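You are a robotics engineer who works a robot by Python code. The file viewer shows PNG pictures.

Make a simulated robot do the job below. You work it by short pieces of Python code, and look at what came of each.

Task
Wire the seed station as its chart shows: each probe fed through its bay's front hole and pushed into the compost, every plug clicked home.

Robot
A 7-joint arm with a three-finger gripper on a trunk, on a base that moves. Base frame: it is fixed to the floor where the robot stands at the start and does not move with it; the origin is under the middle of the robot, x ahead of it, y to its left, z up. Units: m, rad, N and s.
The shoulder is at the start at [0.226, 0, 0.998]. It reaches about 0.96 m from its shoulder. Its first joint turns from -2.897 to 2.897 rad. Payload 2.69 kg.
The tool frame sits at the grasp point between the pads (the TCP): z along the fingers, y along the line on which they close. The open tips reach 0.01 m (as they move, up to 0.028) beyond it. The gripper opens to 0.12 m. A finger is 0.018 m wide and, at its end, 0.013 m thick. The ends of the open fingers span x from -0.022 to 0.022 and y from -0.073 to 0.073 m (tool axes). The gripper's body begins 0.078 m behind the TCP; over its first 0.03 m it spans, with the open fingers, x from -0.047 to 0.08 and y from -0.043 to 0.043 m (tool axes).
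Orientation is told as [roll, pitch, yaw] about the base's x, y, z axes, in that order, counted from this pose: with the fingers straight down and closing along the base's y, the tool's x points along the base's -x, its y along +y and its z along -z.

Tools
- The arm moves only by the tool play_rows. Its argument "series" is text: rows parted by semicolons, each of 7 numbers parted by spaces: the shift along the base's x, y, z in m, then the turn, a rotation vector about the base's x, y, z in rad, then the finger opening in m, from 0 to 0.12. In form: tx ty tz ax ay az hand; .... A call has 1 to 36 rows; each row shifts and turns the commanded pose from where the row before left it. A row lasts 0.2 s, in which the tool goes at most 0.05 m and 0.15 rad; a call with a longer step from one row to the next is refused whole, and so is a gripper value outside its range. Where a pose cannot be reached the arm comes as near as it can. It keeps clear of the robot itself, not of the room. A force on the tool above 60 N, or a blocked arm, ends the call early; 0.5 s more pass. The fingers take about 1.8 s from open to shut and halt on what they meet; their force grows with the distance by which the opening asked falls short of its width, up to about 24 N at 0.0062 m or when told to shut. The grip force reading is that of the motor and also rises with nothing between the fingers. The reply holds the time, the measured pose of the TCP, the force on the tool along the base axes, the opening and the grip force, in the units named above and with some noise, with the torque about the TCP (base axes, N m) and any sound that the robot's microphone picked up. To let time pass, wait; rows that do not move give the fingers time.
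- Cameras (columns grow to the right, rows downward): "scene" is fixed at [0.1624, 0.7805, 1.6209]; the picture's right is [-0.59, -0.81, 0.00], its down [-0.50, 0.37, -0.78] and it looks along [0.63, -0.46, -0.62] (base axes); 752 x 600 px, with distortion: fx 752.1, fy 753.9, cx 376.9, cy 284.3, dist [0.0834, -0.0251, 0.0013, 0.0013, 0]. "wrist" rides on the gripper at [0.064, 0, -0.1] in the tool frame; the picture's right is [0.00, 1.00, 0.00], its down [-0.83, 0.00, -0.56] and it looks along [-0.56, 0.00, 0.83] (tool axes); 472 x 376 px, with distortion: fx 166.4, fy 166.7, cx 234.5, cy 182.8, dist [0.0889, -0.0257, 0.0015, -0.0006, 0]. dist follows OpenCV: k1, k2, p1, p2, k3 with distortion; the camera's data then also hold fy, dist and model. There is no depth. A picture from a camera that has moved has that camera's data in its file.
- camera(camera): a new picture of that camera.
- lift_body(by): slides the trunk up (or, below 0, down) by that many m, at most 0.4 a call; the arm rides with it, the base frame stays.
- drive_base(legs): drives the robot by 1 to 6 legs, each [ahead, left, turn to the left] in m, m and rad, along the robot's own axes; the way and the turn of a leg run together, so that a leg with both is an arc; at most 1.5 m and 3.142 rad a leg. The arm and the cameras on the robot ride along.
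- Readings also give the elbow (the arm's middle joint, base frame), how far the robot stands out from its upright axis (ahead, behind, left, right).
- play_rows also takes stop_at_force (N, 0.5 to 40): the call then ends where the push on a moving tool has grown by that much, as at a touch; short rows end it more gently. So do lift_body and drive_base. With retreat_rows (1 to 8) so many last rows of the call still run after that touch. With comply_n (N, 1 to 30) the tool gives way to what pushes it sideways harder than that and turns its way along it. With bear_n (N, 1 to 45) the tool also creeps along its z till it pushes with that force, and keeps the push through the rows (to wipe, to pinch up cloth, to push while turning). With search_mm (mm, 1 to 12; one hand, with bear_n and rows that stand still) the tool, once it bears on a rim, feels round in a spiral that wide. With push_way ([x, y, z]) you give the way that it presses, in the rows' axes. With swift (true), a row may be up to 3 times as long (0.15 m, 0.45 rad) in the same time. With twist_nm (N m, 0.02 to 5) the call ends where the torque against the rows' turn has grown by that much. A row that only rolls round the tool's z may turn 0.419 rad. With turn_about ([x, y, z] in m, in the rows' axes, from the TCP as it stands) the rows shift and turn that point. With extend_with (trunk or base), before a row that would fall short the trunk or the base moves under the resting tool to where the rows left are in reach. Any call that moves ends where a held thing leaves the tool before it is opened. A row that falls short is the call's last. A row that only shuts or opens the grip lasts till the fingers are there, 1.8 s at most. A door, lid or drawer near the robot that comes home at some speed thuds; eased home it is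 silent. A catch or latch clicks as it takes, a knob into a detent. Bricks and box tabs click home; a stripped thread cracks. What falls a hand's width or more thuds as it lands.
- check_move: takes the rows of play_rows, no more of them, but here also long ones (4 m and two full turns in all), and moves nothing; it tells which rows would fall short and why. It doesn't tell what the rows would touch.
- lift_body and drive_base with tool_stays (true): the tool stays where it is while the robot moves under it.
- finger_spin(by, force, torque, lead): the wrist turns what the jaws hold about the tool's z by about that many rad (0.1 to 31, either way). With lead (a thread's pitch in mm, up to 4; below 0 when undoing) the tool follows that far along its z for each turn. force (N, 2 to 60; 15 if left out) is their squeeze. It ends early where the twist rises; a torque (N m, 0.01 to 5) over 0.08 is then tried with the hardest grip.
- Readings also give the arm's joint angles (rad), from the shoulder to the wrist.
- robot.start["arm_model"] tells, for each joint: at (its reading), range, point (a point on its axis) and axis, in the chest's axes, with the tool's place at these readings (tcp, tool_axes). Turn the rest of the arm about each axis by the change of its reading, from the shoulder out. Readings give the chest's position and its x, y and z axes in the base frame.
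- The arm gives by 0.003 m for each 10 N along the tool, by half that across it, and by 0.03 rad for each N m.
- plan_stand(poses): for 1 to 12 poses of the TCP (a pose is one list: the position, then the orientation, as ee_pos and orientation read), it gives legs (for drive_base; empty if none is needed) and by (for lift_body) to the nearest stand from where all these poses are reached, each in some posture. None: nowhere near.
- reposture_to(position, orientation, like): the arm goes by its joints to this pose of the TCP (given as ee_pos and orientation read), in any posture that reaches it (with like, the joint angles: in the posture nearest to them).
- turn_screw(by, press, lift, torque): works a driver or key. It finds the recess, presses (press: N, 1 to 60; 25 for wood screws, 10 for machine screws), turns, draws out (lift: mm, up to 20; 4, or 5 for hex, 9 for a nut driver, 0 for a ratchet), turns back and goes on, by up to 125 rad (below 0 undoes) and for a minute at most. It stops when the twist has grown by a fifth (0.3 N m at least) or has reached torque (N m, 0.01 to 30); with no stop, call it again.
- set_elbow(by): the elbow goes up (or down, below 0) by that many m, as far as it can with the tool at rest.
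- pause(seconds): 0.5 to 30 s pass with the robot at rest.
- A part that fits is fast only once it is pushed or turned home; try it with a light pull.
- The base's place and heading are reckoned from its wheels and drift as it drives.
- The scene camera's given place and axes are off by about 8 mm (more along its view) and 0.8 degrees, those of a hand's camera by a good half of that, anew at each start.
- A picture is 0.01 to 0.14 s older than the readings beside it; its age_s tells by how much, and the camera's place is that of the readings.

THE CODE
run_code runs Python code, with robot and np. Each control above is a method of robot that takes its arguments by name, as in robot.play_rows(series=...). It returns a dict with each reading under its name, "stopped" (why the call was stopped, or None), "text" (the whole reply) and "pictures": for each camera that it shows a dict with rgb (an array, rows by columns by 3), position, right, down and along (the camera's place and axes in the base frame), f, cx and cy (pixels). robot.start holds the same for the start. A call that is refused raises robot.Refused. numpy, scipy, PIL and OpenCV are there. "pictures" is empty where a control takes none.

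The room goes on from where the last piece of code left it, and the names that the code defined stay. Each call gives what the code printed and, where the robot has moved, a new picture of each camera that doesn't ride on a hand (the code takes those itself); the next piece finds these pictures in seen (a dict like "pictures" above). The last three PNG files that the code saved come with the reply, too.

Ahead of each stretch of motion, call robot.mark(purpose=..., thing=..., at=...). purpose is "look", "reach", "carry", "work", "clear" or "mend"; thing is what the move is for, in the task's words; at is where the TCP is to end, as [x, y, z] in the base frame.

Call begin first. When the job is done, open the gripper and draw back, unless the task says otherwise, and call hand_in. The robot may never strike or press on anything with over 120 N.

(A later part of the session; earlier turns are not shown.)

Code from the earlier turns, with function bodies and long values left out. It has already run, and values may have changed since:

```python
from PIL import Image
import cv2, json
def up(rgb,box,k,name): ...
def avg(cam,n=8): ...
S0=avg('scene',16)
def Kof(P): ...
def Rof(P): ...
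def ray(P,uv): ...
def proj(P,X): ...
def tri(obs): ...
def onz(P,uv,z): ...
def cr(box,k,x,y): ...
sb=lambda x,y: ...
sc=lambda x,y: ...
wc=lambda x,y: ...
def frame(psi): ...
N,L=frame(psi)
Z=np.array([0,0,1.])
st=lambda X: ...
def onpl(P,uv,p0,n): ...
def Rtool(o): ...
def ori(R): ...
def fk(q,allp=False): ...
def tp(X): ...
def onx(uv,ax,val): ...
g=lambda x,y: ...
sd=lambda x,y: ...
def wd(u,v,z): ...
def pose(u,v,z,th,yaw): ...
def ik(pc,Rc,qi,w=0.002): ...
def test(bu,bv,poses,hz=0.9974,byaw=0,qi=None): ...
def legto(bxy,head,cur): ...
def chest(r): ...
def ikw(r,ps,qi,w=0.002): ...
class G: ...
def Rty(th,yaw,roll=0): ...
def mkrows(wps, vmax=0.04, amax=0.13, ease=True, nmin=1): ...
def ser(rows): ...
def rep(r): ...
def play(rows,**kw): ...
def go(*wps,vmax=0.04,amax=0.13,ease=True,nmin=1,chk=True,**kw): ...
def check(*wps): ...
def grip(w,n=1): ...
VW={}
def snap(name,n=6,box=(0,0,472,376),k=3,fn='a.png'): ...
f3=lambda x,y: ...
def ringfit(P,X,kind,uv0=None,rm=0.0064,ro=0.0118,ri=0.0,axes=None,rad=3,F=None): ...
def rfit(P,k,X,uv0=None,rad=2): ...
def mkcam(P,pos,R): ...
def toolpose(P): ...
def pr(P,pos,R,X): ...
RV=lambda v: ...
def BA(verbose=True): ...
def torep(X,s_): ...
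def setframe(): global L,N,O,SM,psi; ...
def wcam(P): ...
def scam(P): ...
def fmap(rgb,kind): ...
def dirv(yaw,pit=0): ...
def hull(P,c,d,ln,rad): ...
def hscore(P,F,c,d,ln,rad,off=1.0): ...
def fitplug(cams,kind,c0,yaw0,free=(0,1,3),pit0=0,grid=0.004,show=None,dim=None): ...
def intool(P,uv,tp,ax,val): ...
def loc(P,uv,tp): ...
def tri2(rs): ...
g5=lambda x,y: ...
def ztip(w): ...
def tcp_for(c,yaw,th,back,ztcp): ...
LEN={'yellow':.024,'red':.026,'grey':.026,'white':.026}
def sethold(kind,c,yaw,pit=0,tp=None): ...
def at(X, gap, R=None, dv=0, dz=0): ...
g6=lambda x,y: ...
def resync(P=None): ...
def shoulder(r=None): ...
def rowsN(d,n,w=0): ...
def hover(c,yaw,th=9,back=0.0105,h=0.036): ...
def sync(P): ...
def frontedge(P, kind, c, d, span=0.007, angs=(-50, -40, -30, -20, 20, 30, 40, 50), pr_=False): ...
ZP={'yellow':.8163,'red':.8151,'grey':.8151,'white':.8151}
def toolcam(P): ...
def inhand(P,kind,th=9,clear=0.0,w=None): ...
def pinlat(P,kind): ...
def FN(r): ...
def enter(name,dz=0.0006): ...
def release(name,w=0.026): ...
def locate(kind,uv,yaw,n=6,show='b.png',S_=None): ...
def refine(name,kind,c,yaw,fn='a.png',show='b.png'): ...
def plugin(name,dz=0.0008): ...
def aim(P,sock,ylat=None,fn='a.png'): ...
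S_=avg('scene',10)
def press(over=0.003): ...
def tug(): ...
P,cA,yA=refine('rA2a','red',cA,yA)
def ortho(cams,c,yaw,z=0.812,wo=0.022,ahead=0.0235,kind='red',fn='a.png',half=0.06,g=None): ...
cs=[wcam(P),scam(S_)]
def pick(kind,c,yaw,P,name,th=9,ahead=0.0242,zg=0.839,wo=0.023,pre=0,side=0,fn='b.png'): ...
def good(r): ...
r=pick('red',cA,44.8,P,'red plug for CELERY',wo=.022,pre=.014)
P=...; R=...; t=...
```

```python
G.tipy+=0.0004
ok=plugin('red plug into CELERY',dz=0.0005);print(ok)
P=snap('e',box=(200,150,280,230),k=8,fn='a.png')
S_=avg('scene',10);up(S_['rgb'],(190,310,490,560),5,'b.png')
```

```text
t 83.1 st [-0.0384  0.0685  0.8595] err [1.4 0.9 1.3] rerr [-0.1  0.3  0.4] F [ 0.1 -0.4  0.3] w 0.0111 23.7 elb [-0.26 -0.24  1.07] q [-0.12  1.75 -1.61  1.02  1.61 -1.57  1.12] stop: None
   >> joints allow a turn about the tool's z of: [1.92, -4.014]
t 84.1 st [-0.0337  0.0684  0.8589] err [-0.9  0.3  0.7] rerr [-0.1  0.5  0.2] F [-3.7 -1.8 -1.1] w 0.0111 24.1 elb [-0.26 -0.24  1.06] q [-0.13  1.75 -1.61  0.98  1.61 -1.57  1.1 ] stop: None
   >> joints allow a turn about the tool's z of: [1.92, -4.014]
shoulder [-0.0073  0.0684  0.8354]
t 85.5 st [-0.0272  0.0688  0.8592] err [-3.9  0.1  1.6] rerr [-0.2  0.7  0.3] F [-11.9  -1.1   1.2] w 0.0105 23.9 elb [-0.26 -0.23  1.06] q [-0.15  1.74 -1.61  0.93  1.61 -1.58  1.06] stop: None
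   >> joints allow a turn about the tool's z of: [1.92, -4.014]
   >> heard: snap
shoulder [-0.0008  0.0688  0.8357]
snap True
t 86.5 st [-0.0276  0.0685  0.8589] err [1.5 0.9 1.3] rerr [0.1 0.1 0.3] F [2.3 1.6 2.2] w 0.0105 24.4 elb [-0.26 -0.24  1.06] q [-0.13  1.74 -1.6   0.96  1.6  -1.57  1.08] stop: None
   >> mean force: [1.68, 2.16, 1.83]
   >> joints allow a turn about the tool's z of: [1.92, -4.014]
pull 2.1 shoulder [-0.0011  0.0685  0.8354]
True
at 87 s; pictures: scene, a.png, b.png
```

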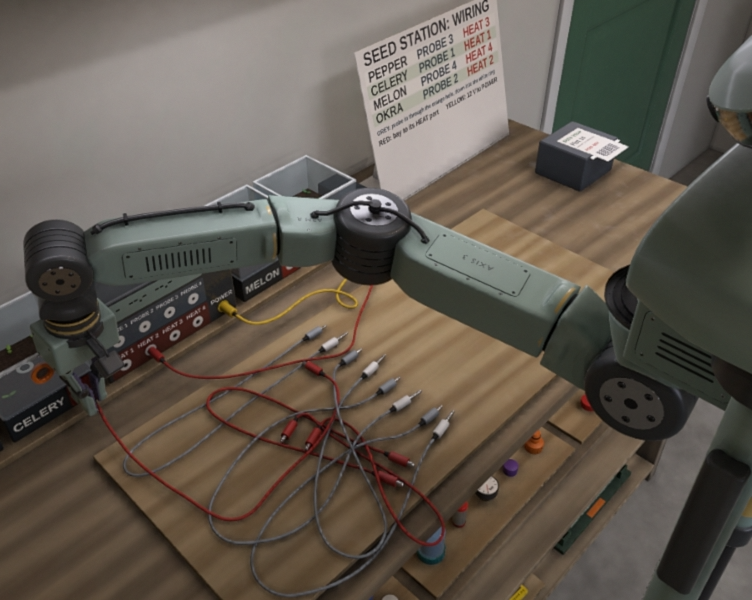

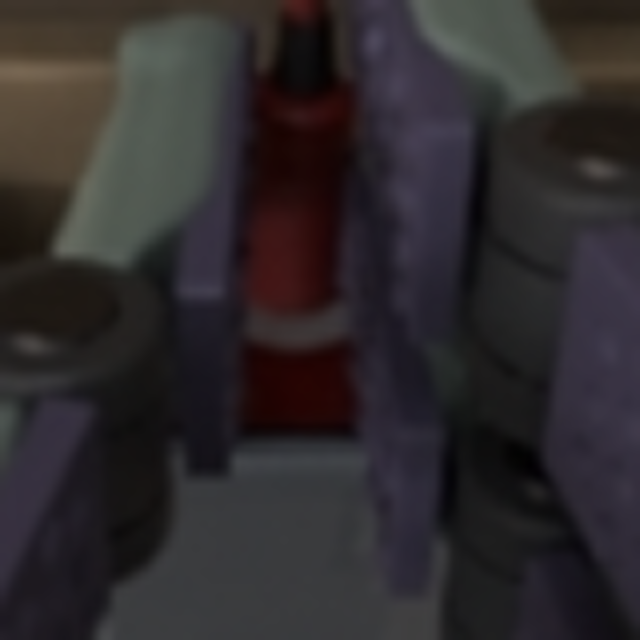

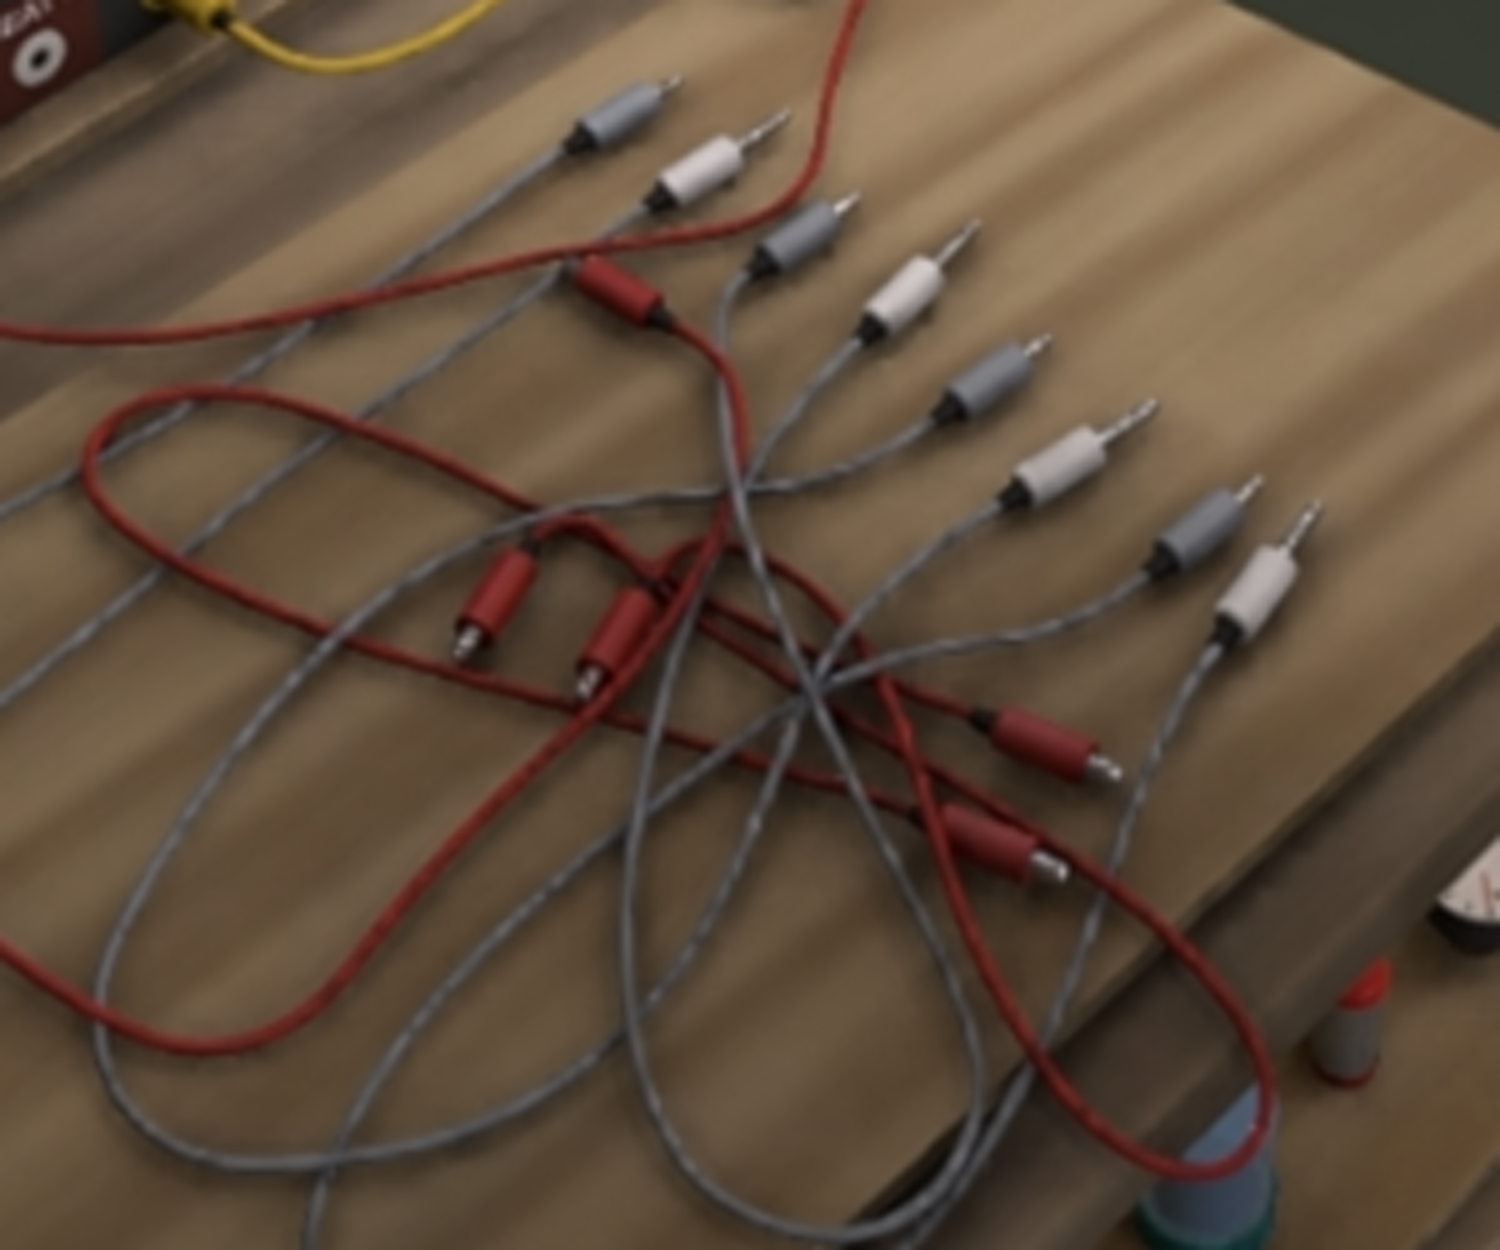

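```python
g5=lambda x,y:cr((190,310),5,x,y)
cC,yC=locate('red',g5(497,595),113,S_=S_)
release('red plug in CELERY')
t,R=hover(cC,yC,back=.010,h=.045)
robot.mark(purpose='reach',thing='red plug for HEAT 3',at=list(t))
go((G.p+[0,0,.03]-0.01*N,None,.026),(wd(-.13,0,.905),Rty(9,55),.026),(t,R,.024))
P,cC,yC=refine('rC1a','red',cC,yC)
cs=[wcam(P),scam(S_)]
fitplug(cs,'red',cC,yC,free=(0,1,2,3,4),grid=0)
ortho(cs,cC,yC,fn='b.png')
```

```text
fit red [-249.7  -87.5  815.1  110.7    0.    25.5    5.8] score 28.7
t 87.7 st [-0.029   0.0684  0.8566] err [-0.8  0.3 -1. ] rerr [0.1 0.1 0.4] F [ 0.2 -1.2 -0.2] w 0.0264 0.1 elb [-0.26 -0.24  1.06] q [-0.13  1.74 -1.61  0.96  1.59 -1.57  1.08] stop: None
   >> joints allow a turn about the tool's z of: [1.92, -4.014]
t 91.9 st [-0.2439 -0.1007  0.8832] err [ 0.9 -0.  -1. ] rerr [-0.1 -0.4  0.2] F [ 0.9  0.7 -0.5] w 0.0241 0.1 elb [-0.29 -0.48  1.04] q [ 0.57  1.64 -1.3   2.06  1.82 -1.64 -0.42] stop: None
   >> joints allow a turn about the tool's z of: [3.665, -2.618]
fit red [-249.3  -85.9  815.1  110.7    0.    25.5    5.8] score 35.5
front edge shift -1.2 [-0.2488 -0.0871  0.8151] 110.7
fit red [-249.3  -86.1  814.7  110.    -3.5   25.5    5.8] score 61.5
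at 92 s; pictures: scene, a.png, b.png
```

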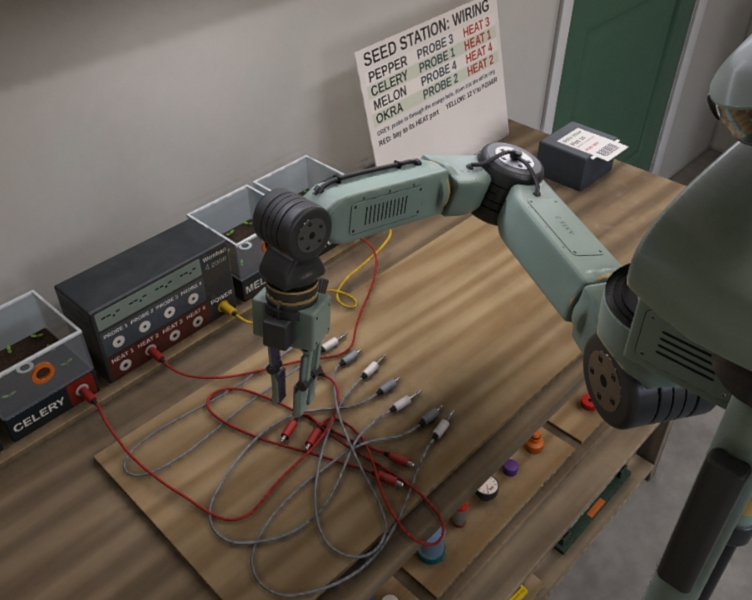

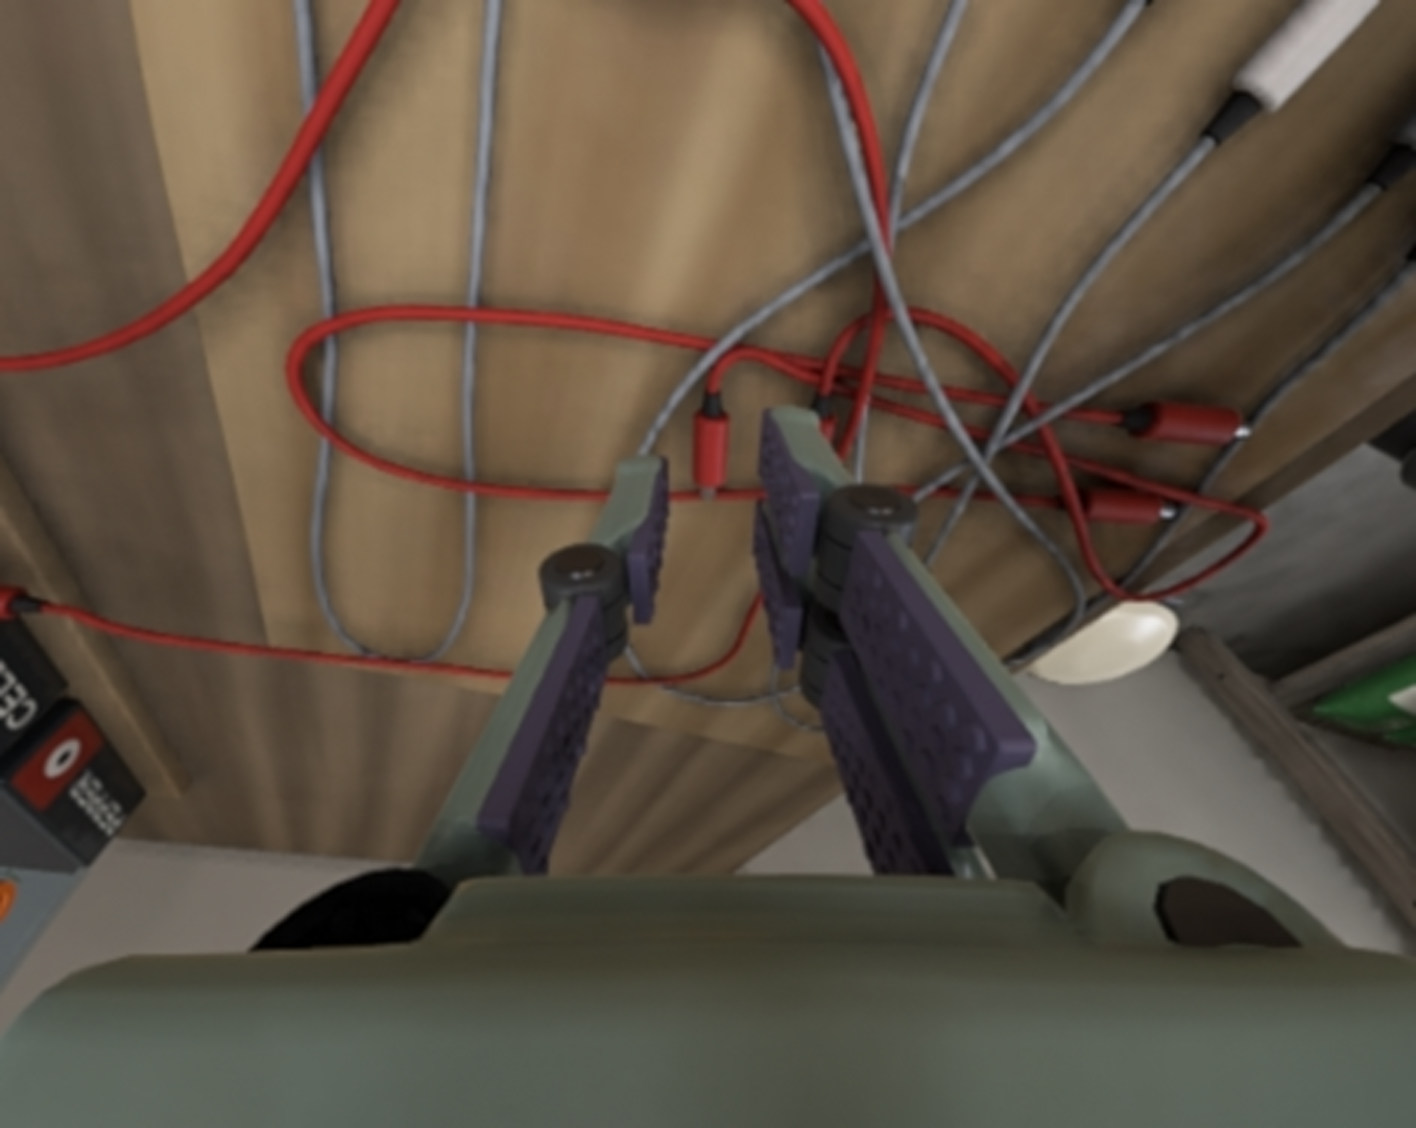

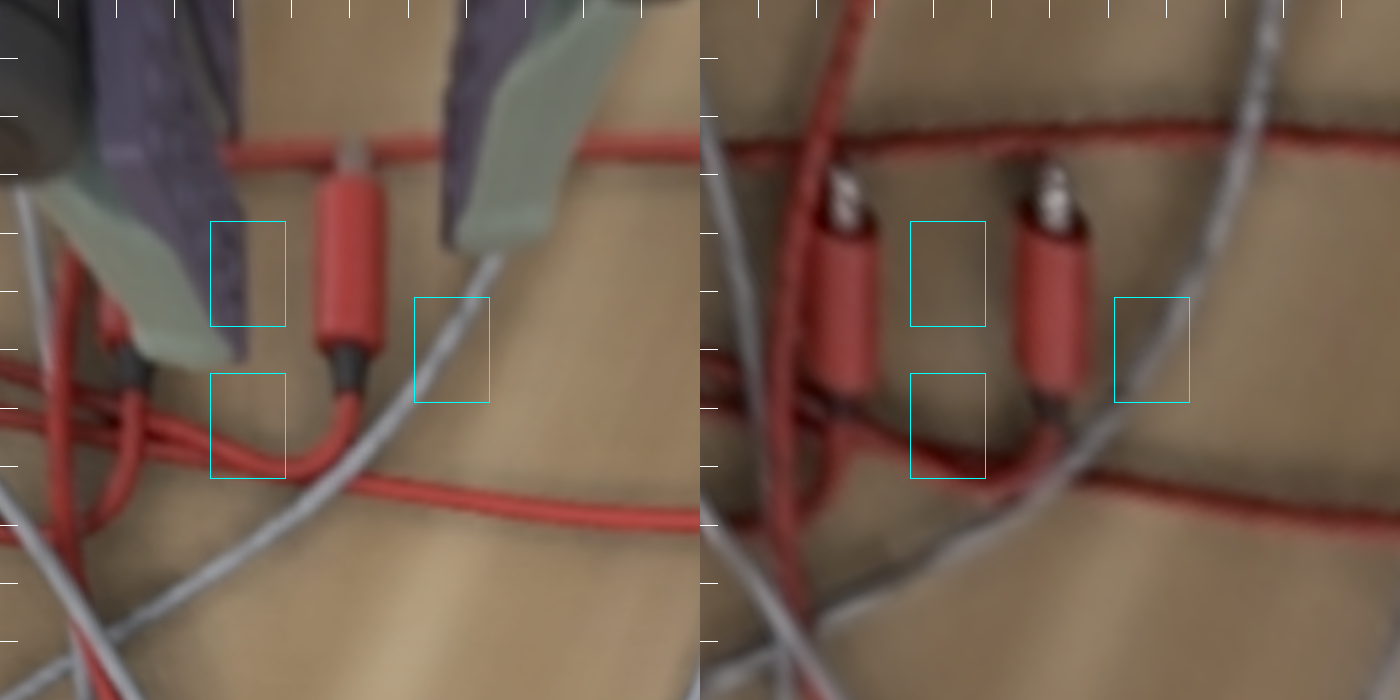

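```python
def straddle(kind,c,yaw,P,name,th=9,ahead=0.0242,zg=0.839,wo=0.023,pre=0,side=0,fn='a.png'):
    back=ahead-LEN[kind]/2
    c=np.array(c,float);dp=sync(P);c=c+[dp[0],dp[1],0]
    t,R=tcp_for(c,yaw,th,back,zg);d=dirv(yaw);off=pre*d+side*np.cross(Z,d);zc=ztip(wo)-ztip(.012)
    robot.mark(purpose='reach',thing=name,at=list(t))
    r=play(mkrows([(t+off+[0,0,.018],R,wo+.001),(t+off+[0,0,.0015+zc],R,wo),(t+[0,0,.0008+zc],R,wo)],vmax=0.011));G.kind=kind;G.zg=zg
    P=snap('str',box=(190,140,290,230),k=9,fn=fn);hs,d=inhand(P,kind,th,clear=0.0005);return r,hs
def shut(kind,shift=0,yaw=0,th=9,fn='b.png'):
    d=shift*dirv(yaw);dz=G.zg-G.p[2]
    rows=[list(d+[0,0,dz*.3])+[0,0,0,.016],[0,0,dz*.7,0,0,0,.011],[0]*7]
    if abs(shift)>.0005: rows=[list(d)+[0,0,0,G.w],[0,0,dz*.3,0,0,0,.016]]+rows[1:]
    r=play(rows);P=snap('held',box=(190,140,290,230),k=9,fn=fn)
    fz=r['contact_force'][2];G.hs,G.hd=inhand(P,kind,th,clear=0 if fz>0.8 else 0.0005);return r
r,hs=straddle('red',cC,110.5,P,'red plug for HEAT 3',wo=.019,pre=.018,ahead=.0235)
```

```text
t 94.1 st [-0.2459 -0.0989  0.8421] err [-1.8  0.8  1.6] rerr [-0.2 -0.4  0.2] F [0.6 0.4 1.1] w 0.0189 0.0 elb [-0.29 -0.48  1.02] q [ 0.58  1.61 -1.37  2.08  1.76 -1.58 -0.42] stop: None
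   >> joints allow a turn about the tool's z of: [3.491, -2.618]
shoulder in tool [-0.0254  0.      0.0291] ahead of G 25.7
at 94 s; pictures: scene, a.png
```

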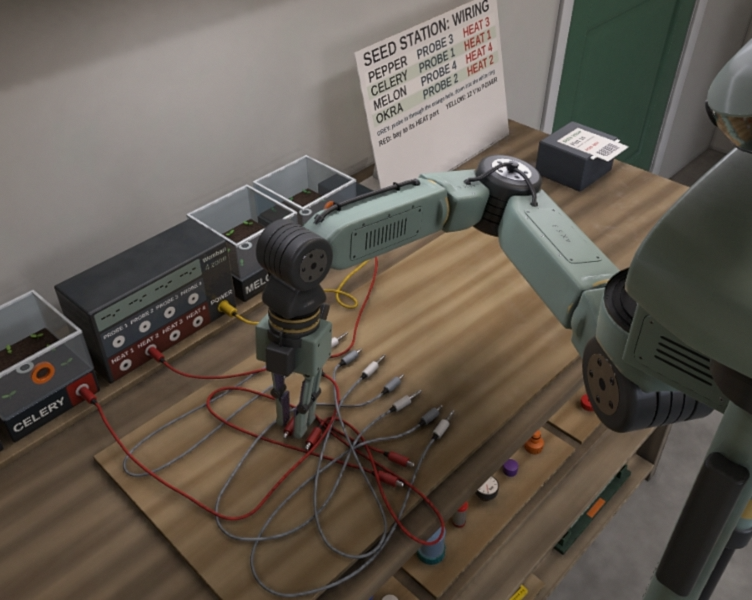

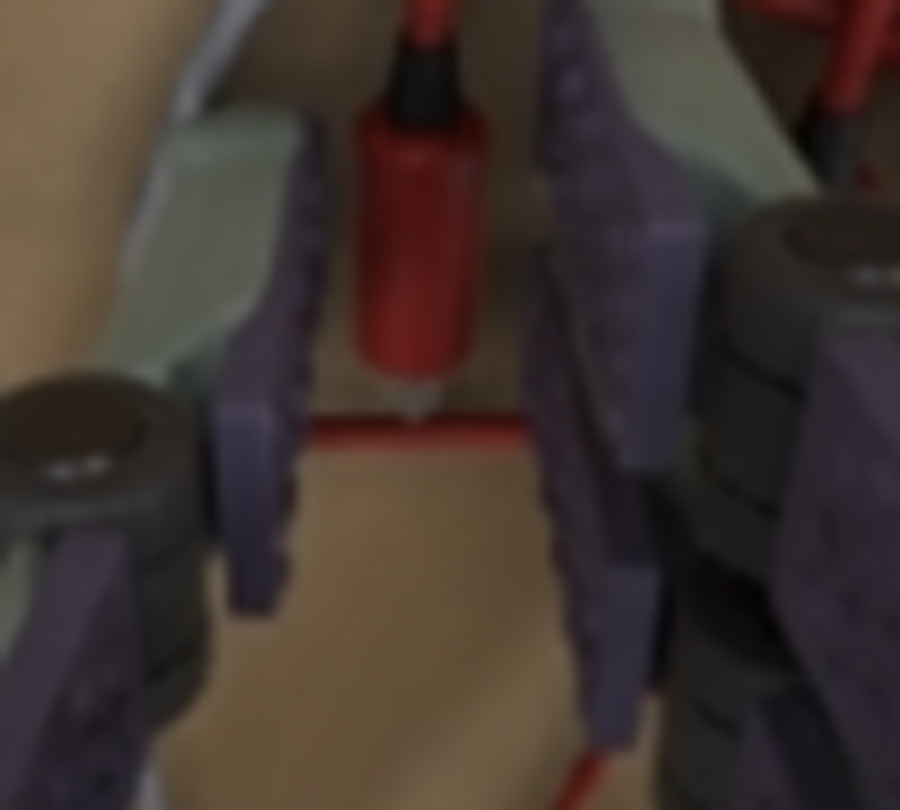

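```python
P=VW['str'];Tc=toolcam(P);a=np.radians(9);d=np.array([-np.cos(a),0,np.sin(a)]);g=np.array([0,0,ztip(.019)-(.0055-.022*np.sin(a))/np.cos(a)])
print('ahead',13+1e3*frontedge(Tc,'red',g,d,span=.005))
Wn=wcam(VW['now'])
for a_ in ((900,515),(900,472),(900,455)): print([st(onz(Wn,f3(*a_),z)) for z in (.808,.8155)])
SC=scam(S_)
print('H2 lead',[st(onz(SC,a_,.812)).round(3) for a_ in ((180,373),(200,378),(230,377),(260,371),(290,363))])
print('yellow',[st(onz(SC,a_,.815)).round(3) for a_ in ((245,321),(260,323),(285,311))])
up(S0['rgb'],(70,420,150,490),10,'a.png')
```

```text
ahead 15.199999999999989
[array([0.0057, 0.0242, 0.808 ]), array([-0.0003,  0.0204,  0.8155])]
[array([-0.0118,  0.0193,  0.808 ]), array([-0.0168,  0.0157,  0.8155])]
[array([-0.018 ,  0.0175,  0.808 ]), array([-0.0227,  0.014 ,  0.8155])]
H2 lead [array([-0.054, -0.051,  0.812]), array([-0.083, -0.065,  0.812]), array([-0.114, -0.095,  0.812]), array([-0.136, -0.132,  0.812]), array([-0.156, -0.173,  0.812])]
yellow [array([-0.038, -0.186,  0.815]), array([-0.059, -0.198,  0.815]), array([-0.066, -0.244,  0.815])]
at 94 s; pictures: a.png
```

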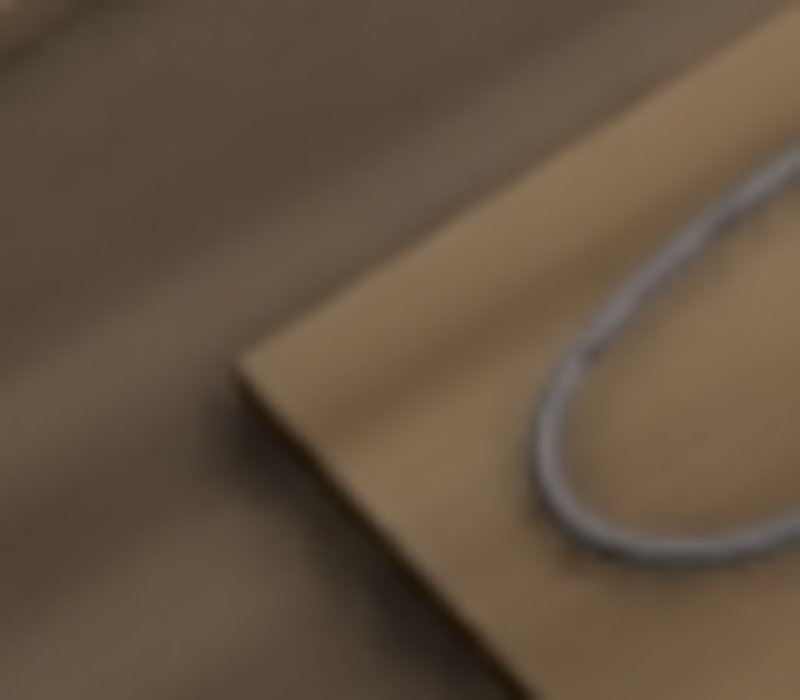

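```python
r=play([[0,0,-.0005,0,0,0,.016],[0,0,-.001,0,0,0,.011],[0]*7])
t,R=tcp_for(wd(-.052,-.116,ZP['red']),0,9,0.002,0.839)
robot.mark(purpose='carry',thing='red plug toward HEAT 3',at=list(t-[0,0,.003]))
if 0.0095<r['grip_width']<0.0135:
    go((G.p+[0,0,.018]+.006*N,Rty(9,100),0),(wd(-.19,-.10,.87),Rty(9,50),0),(wd(-.11,-.112,.866),Rty(9,5),0),(t+[0,0,.015],R,0),(t+[0,0,.001],R,0),vmax=0.028)
    P=snap('sd',fn='a.png')
```

```text
t 95.2 st [-0.2444 -0.0987  0.841 ] err [-0.4  1.2  2. ] rerr [-0.2 -0.4  0.2] F [ 0.7 -0.1  2. ] w 0.0126 22.3 elb [-0.29 -0.49  1.01] q [ 0.58  1.6  -1.38  2.08  1.76 -1.58 -0.42] stop: None
   >> joints allow a turn about the tool's z of: [3.491, -2.618]
t 99.5 st [-0.0566 -0.1168  0.8398] err [ 1.3 -0.5 -0.2] rerr [ 0.1 -0.   0.5] F [ 0.3 -0.8  0.9] w 0.0126 21.0 elb [-0.27 -0.43  1.06] q [ 0.43  1.76 -1.56  1.58  1.62 -1.52  1.15] stop: None
   >> joints allow a turn about the tool's z of: [1.92, -4.014]
at 99 s; pictures: scene, a.png
```

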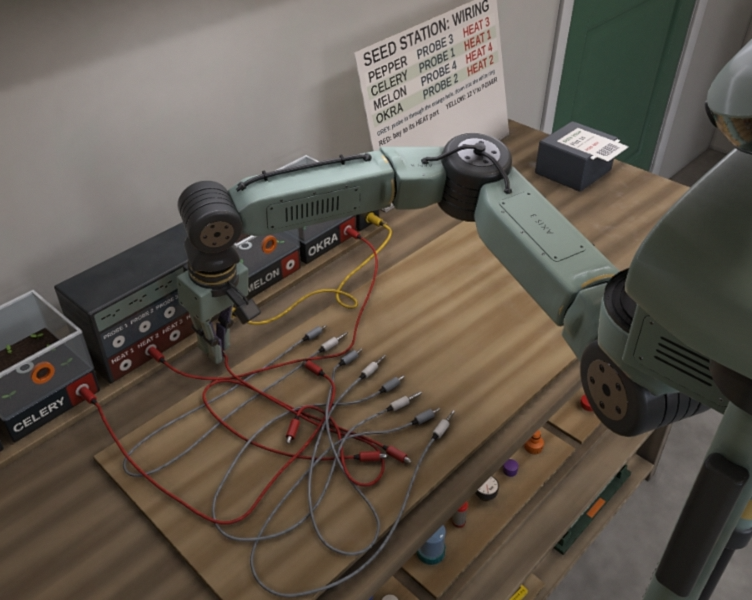

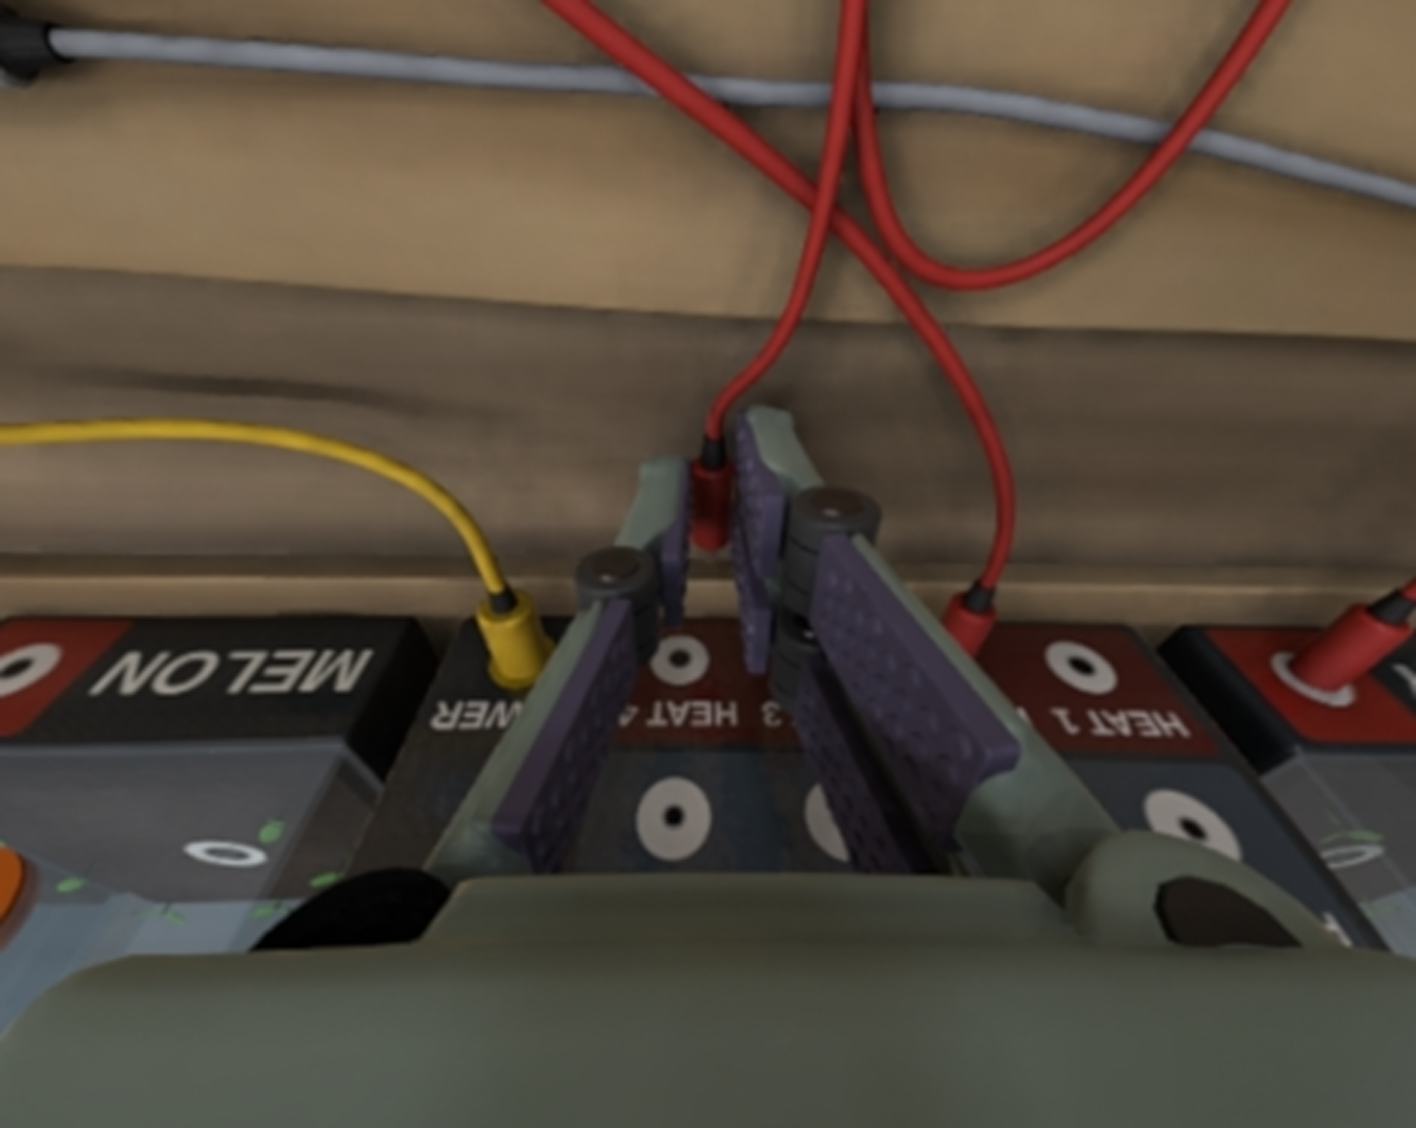

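```python
t,R=tcp_for(wd(-.052,-.114,ZP['red']),-15,9,0.002,0.839)
robot.mark(purpose='work',thing='shift grip on red plug',at=list(t-[0,0,.003]-.008*dirv(-15)))
go((t,R,0))
r=play([[0,0,-.001,0,0,0,0]]*7,stop_at_force=2.5)
G.R=R;zt=r['ee_pos'][2];print(zt)
d_=-.0043*dirv(-15)
r=play([[0,0,.001,0,0,0,.017],list(d_)+[0,0,0,.017],list(d_)+[0,0,0,.017]])
P=snap('str',box=(190,140,290,230),k=9);inhand(P,'red',clear=.0005)
```

```text
t 100.6 st [-0.058  -0.112   0.8385] err [-0.5  0.4 -0.5] rerr [0.2 0.1 0.3] F [-0.5  0.1 -0.6] w 0.0126 21.1 elb [-0.27 -0.42  1.07] q [ 0.39  1.78 -1.58  1.56  1.62 -1.54  1.42] stop: None
   >> joints allow a turn about the tool's z of: [1.571, -4.363]
t 102.3 st [-0.0598 -0.1113  0.8327] err [-2.4  0.7  0.7] rerr [0.1 0.1 0.5] F [0.9 0.5 0.5] w 0.0126 21.0 elb [-0.27 -0.42  1.06] q [ 0.39  1.76 -1.59  1.57  1.61 -1.53  1.42] stop: None
   >> joints allow a turn about the tool's z of: [1.571, -4.363]
0.8327
t 103.2 st [-0.0678 -0.1101  0.8347] err [-1.9 -0.2  1.7] rerr [ 0.1 -0.1  0.5] F [-0.7 -1.   0.6] w 0.0171 0.0 elb [-0.27 -0.42  1.07] q [ 0.4   1.77 -1.58  1.6   1.61 -1.53  1.45] stop: None
   >> joints allow a turn about the tool's z of: [1.571, -4.363]
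shoulder in tool [-0.0218  0.      0.0284] ahead of G 22.1
at 103 s; pictures: scene, a.png
```

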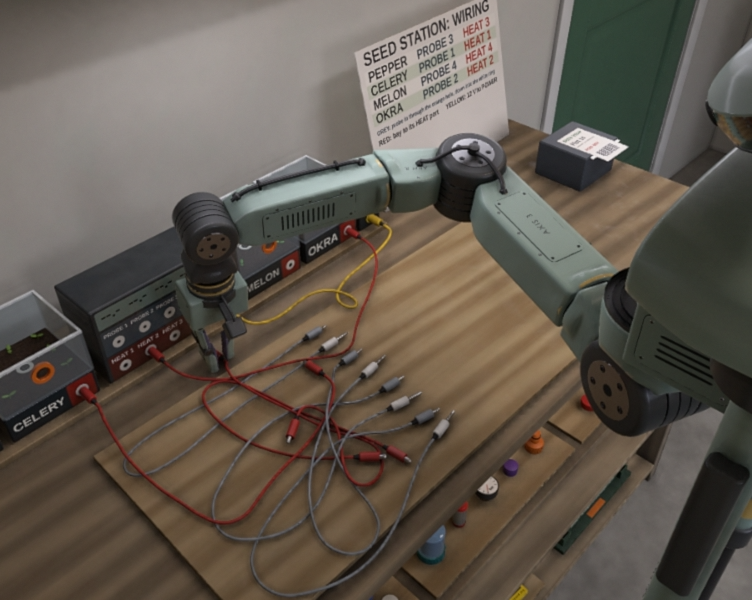

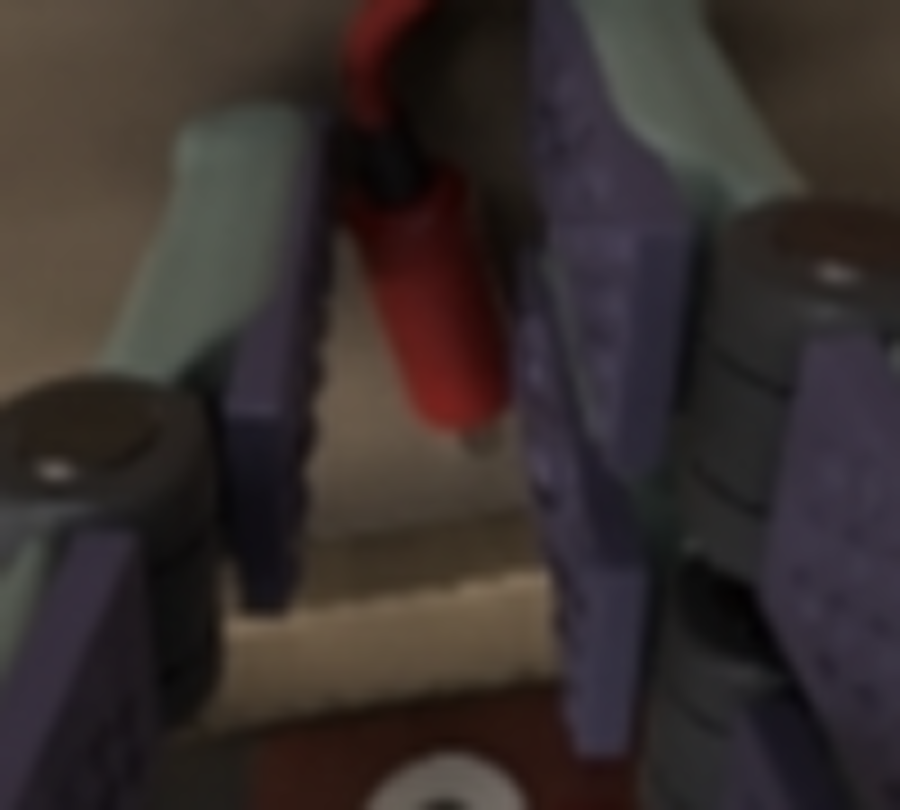

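```python
r=play([[0,0,-.001,0,0,0,.017]]*10,stop_at_force=2.5);G.R=R
P=snap('str',box=(190,140,290,230),k=9);inhand(P,'red',clear=0)
```

```text
t 104.9 st [-0.067  -0.1086  0.8318] err [0. 0. 0.] rerr [0. 0. 0.] F [-0.7  0.6  1.2] w 0.0171 0.1 elb [-0.27 -0.42  1.07] q [ 0.4   1.76 -1.58  1.59  1.61 -1.53  1.45] stop: stopped in row 6: the force on the tool changed by as much as was asked; the commanded pose now lies on the row's line, as far along as the tool got
   >> joints allow a turn about the tool's z of: [1.571, -4.363]
   >> stopped in row 6: the force on the tool changed by as much as was asked; the commanded pose now lies on the row's line, as far along as the tool got
shoulder in tool [-0.0234  0.      0.0281] ahead of G 23.7
at 105 s; pictures: scene, a.png
```

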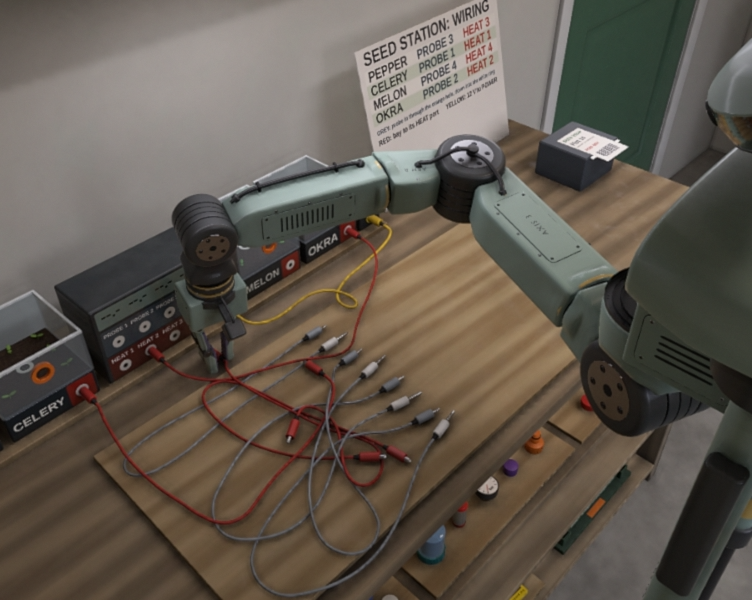

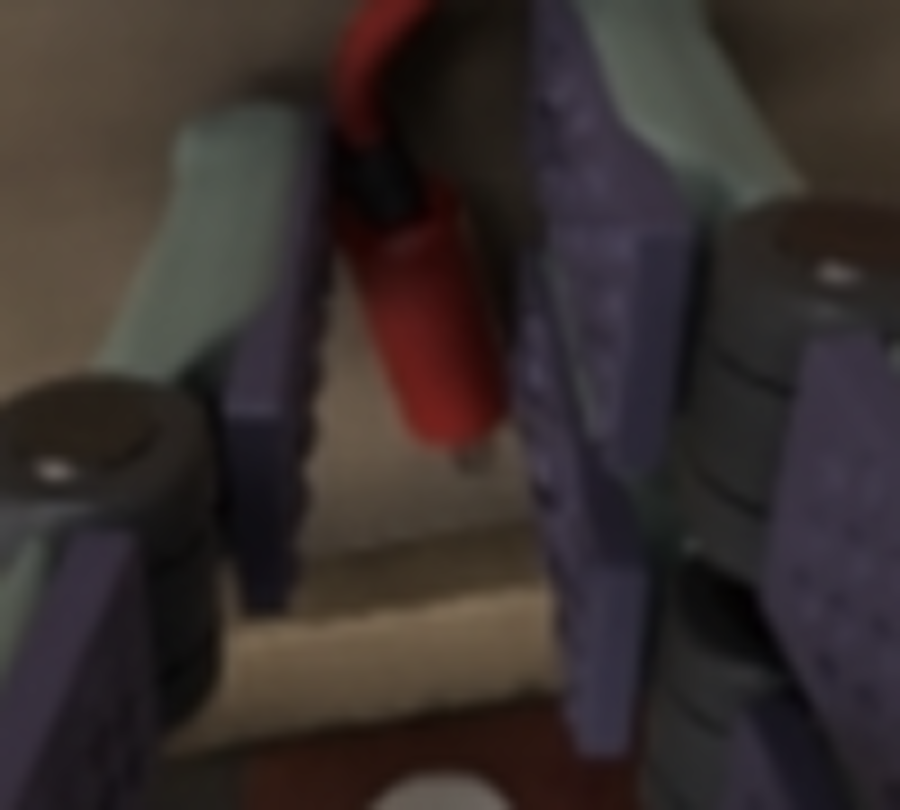

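```python
r=play([[0,0,-.0003,0,0,0,.012],[0]*7])
P=snap('held',box=(190,140,290,230),k=9,fn='b.png');G.hs,G.hd=inhand(P,'red',clear=0 if r['contact_force'][2]>.8 else .0005)
if good(r):
    t,R=at(SM['H3'],0.029,dz=0.0015)
    robot.mark(purpose='carry',thing='red plug to HEAT 3',at=list(t))
    go((G.p+[0,0,.016]+.006*L,Rty(9,-9),0),(t,R,0),vmax=0.02)
    P=snap('rC1d',fn=None);P['stand']=1;aim(P,'H3')
```

```text
t 105.8 st [-0.0669 -0.1083  0.8319] err [0.1 0.3 0.4] rerr [-0.2  0.   0.5] F [-0.2  1.1  1.7] w 0.0114 23.4 elb [-0.27 -0.42  1.06] q [ 0.39  1.76 -1.59  1.59  1.61 -1.54  1.44] stop: None
   >> joints allow a turn about the tool's z of: [1.571, -4.363]
shoulder in tool [-0.0222  0.      0.0273] ahead of G 22.5
t 107.0 st [-0.0555 -0.085   0.8561] err [-0.1 -1.   0.2] rerr [-0.   0.1  0.2] F [-0.8  0.3  0.7] w 0.0114 23.8 elb [-0.26 -0.4   1.07] q [ 0.34  1.76 -1.54  1.51  1.62 -1.55  1.16] stop: None
   >> joints allow a turn about the tool's z of: [1.745, -4.014]
front edge moved -0.2
socket [ 0.     -0.0843  0.8317] model [ 0.     -0.084   0.8309] score 67 body lat -0.4
at 107 s; pictures: scene, b.png, a.png
```

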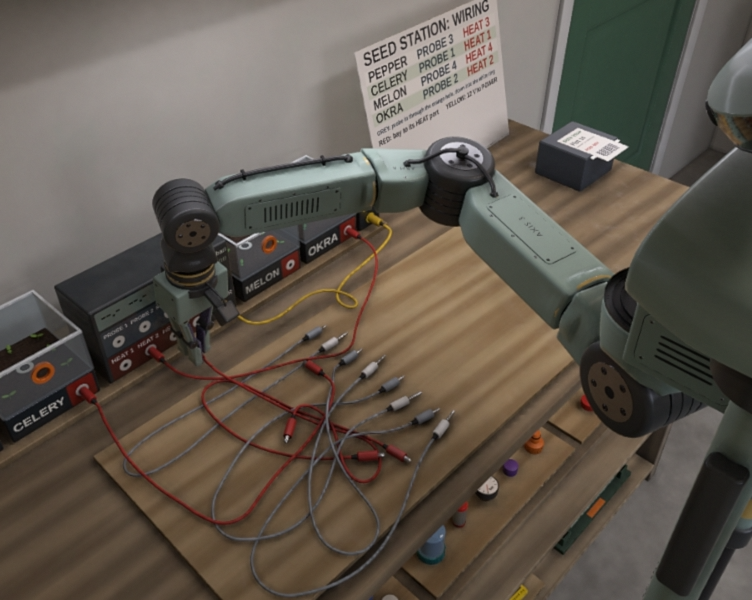

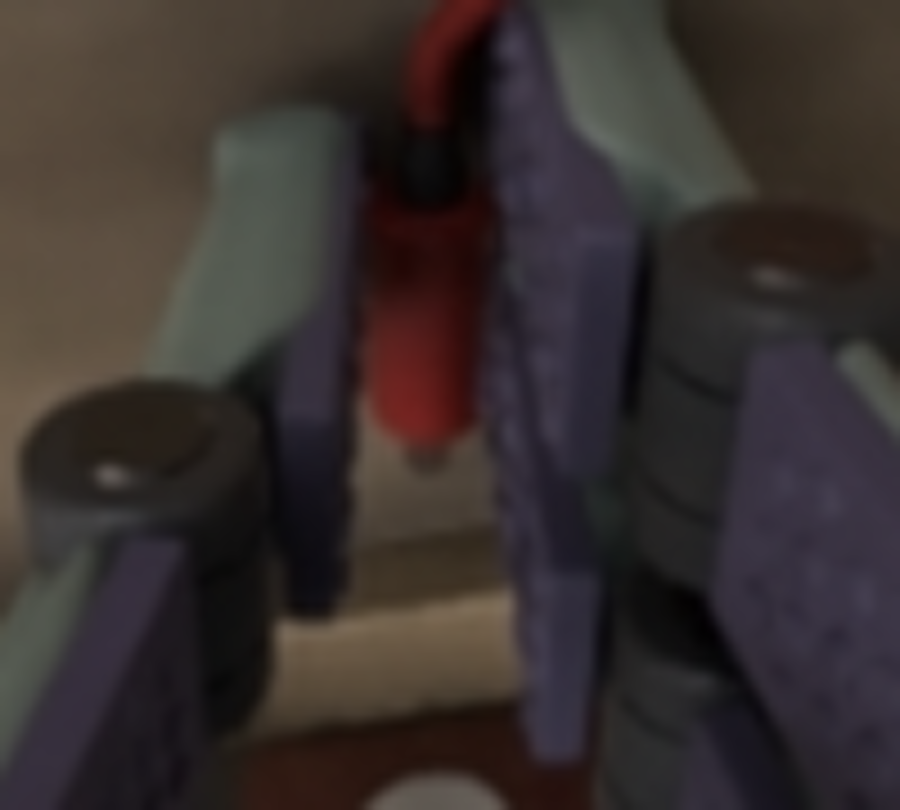

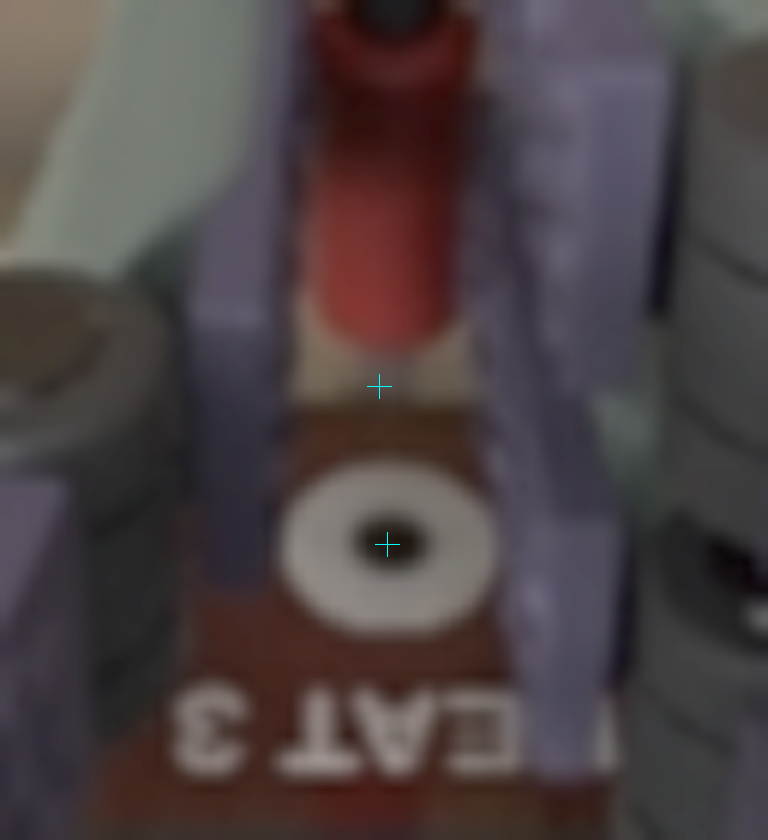

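```python
G.tipy+=0.0002
ok=plugin('red plug into HEAT 3',dz=0.0007);print(ok)
P=snap('e',box=(200,150,280,230),k=8,fn='a.png')
S_=avg('scene',10);up(S_['rgb'],(190,310,490,560),5,'b.png')
```

```text
t 108.2 st [-0.0375 -0.0838  0.8543] err [ 2.2  0.6 -1.3] rerr [-0.1 -0.1  0.1] F [-0.6  0.7  0.2] w 0.0114 24.0 elb [-0.26 -0.39  1.07] q [ 0.32  1.77 -1.56  1.44  1.62 -1.54  1.12] stop: None
   >> joints allow a turn about the tool's z of: [1.92, -4.014]
t 109.5 st [-0.035  -0.0832  0.8546] err [0. 0. 0.] rerr [0. 0. 0.] F [-2.2  0.   0. ] w 0.0114 24.0 elb [-0.26 -0.39  1.06] q [ 0.31  1.77 -1.55  1.43  1.62 -1.54  1.11] stop: stopped in row 4: the force on the tool changed by as much as was asked; the commanded pose now lies on the row's line, as far along as the tool got
   >> joints allow a turn about the tool's z of: [1.92, -4.014]
   >> stopped in row 4: the force on the tool changed by as much as was asked; the commanded pose now lies on the row's line, as far along as the tool got
shoulder [-0.0088 -0.0831  0.8311]
False
at 110 s; pictures: scene, a.png, b.png
```

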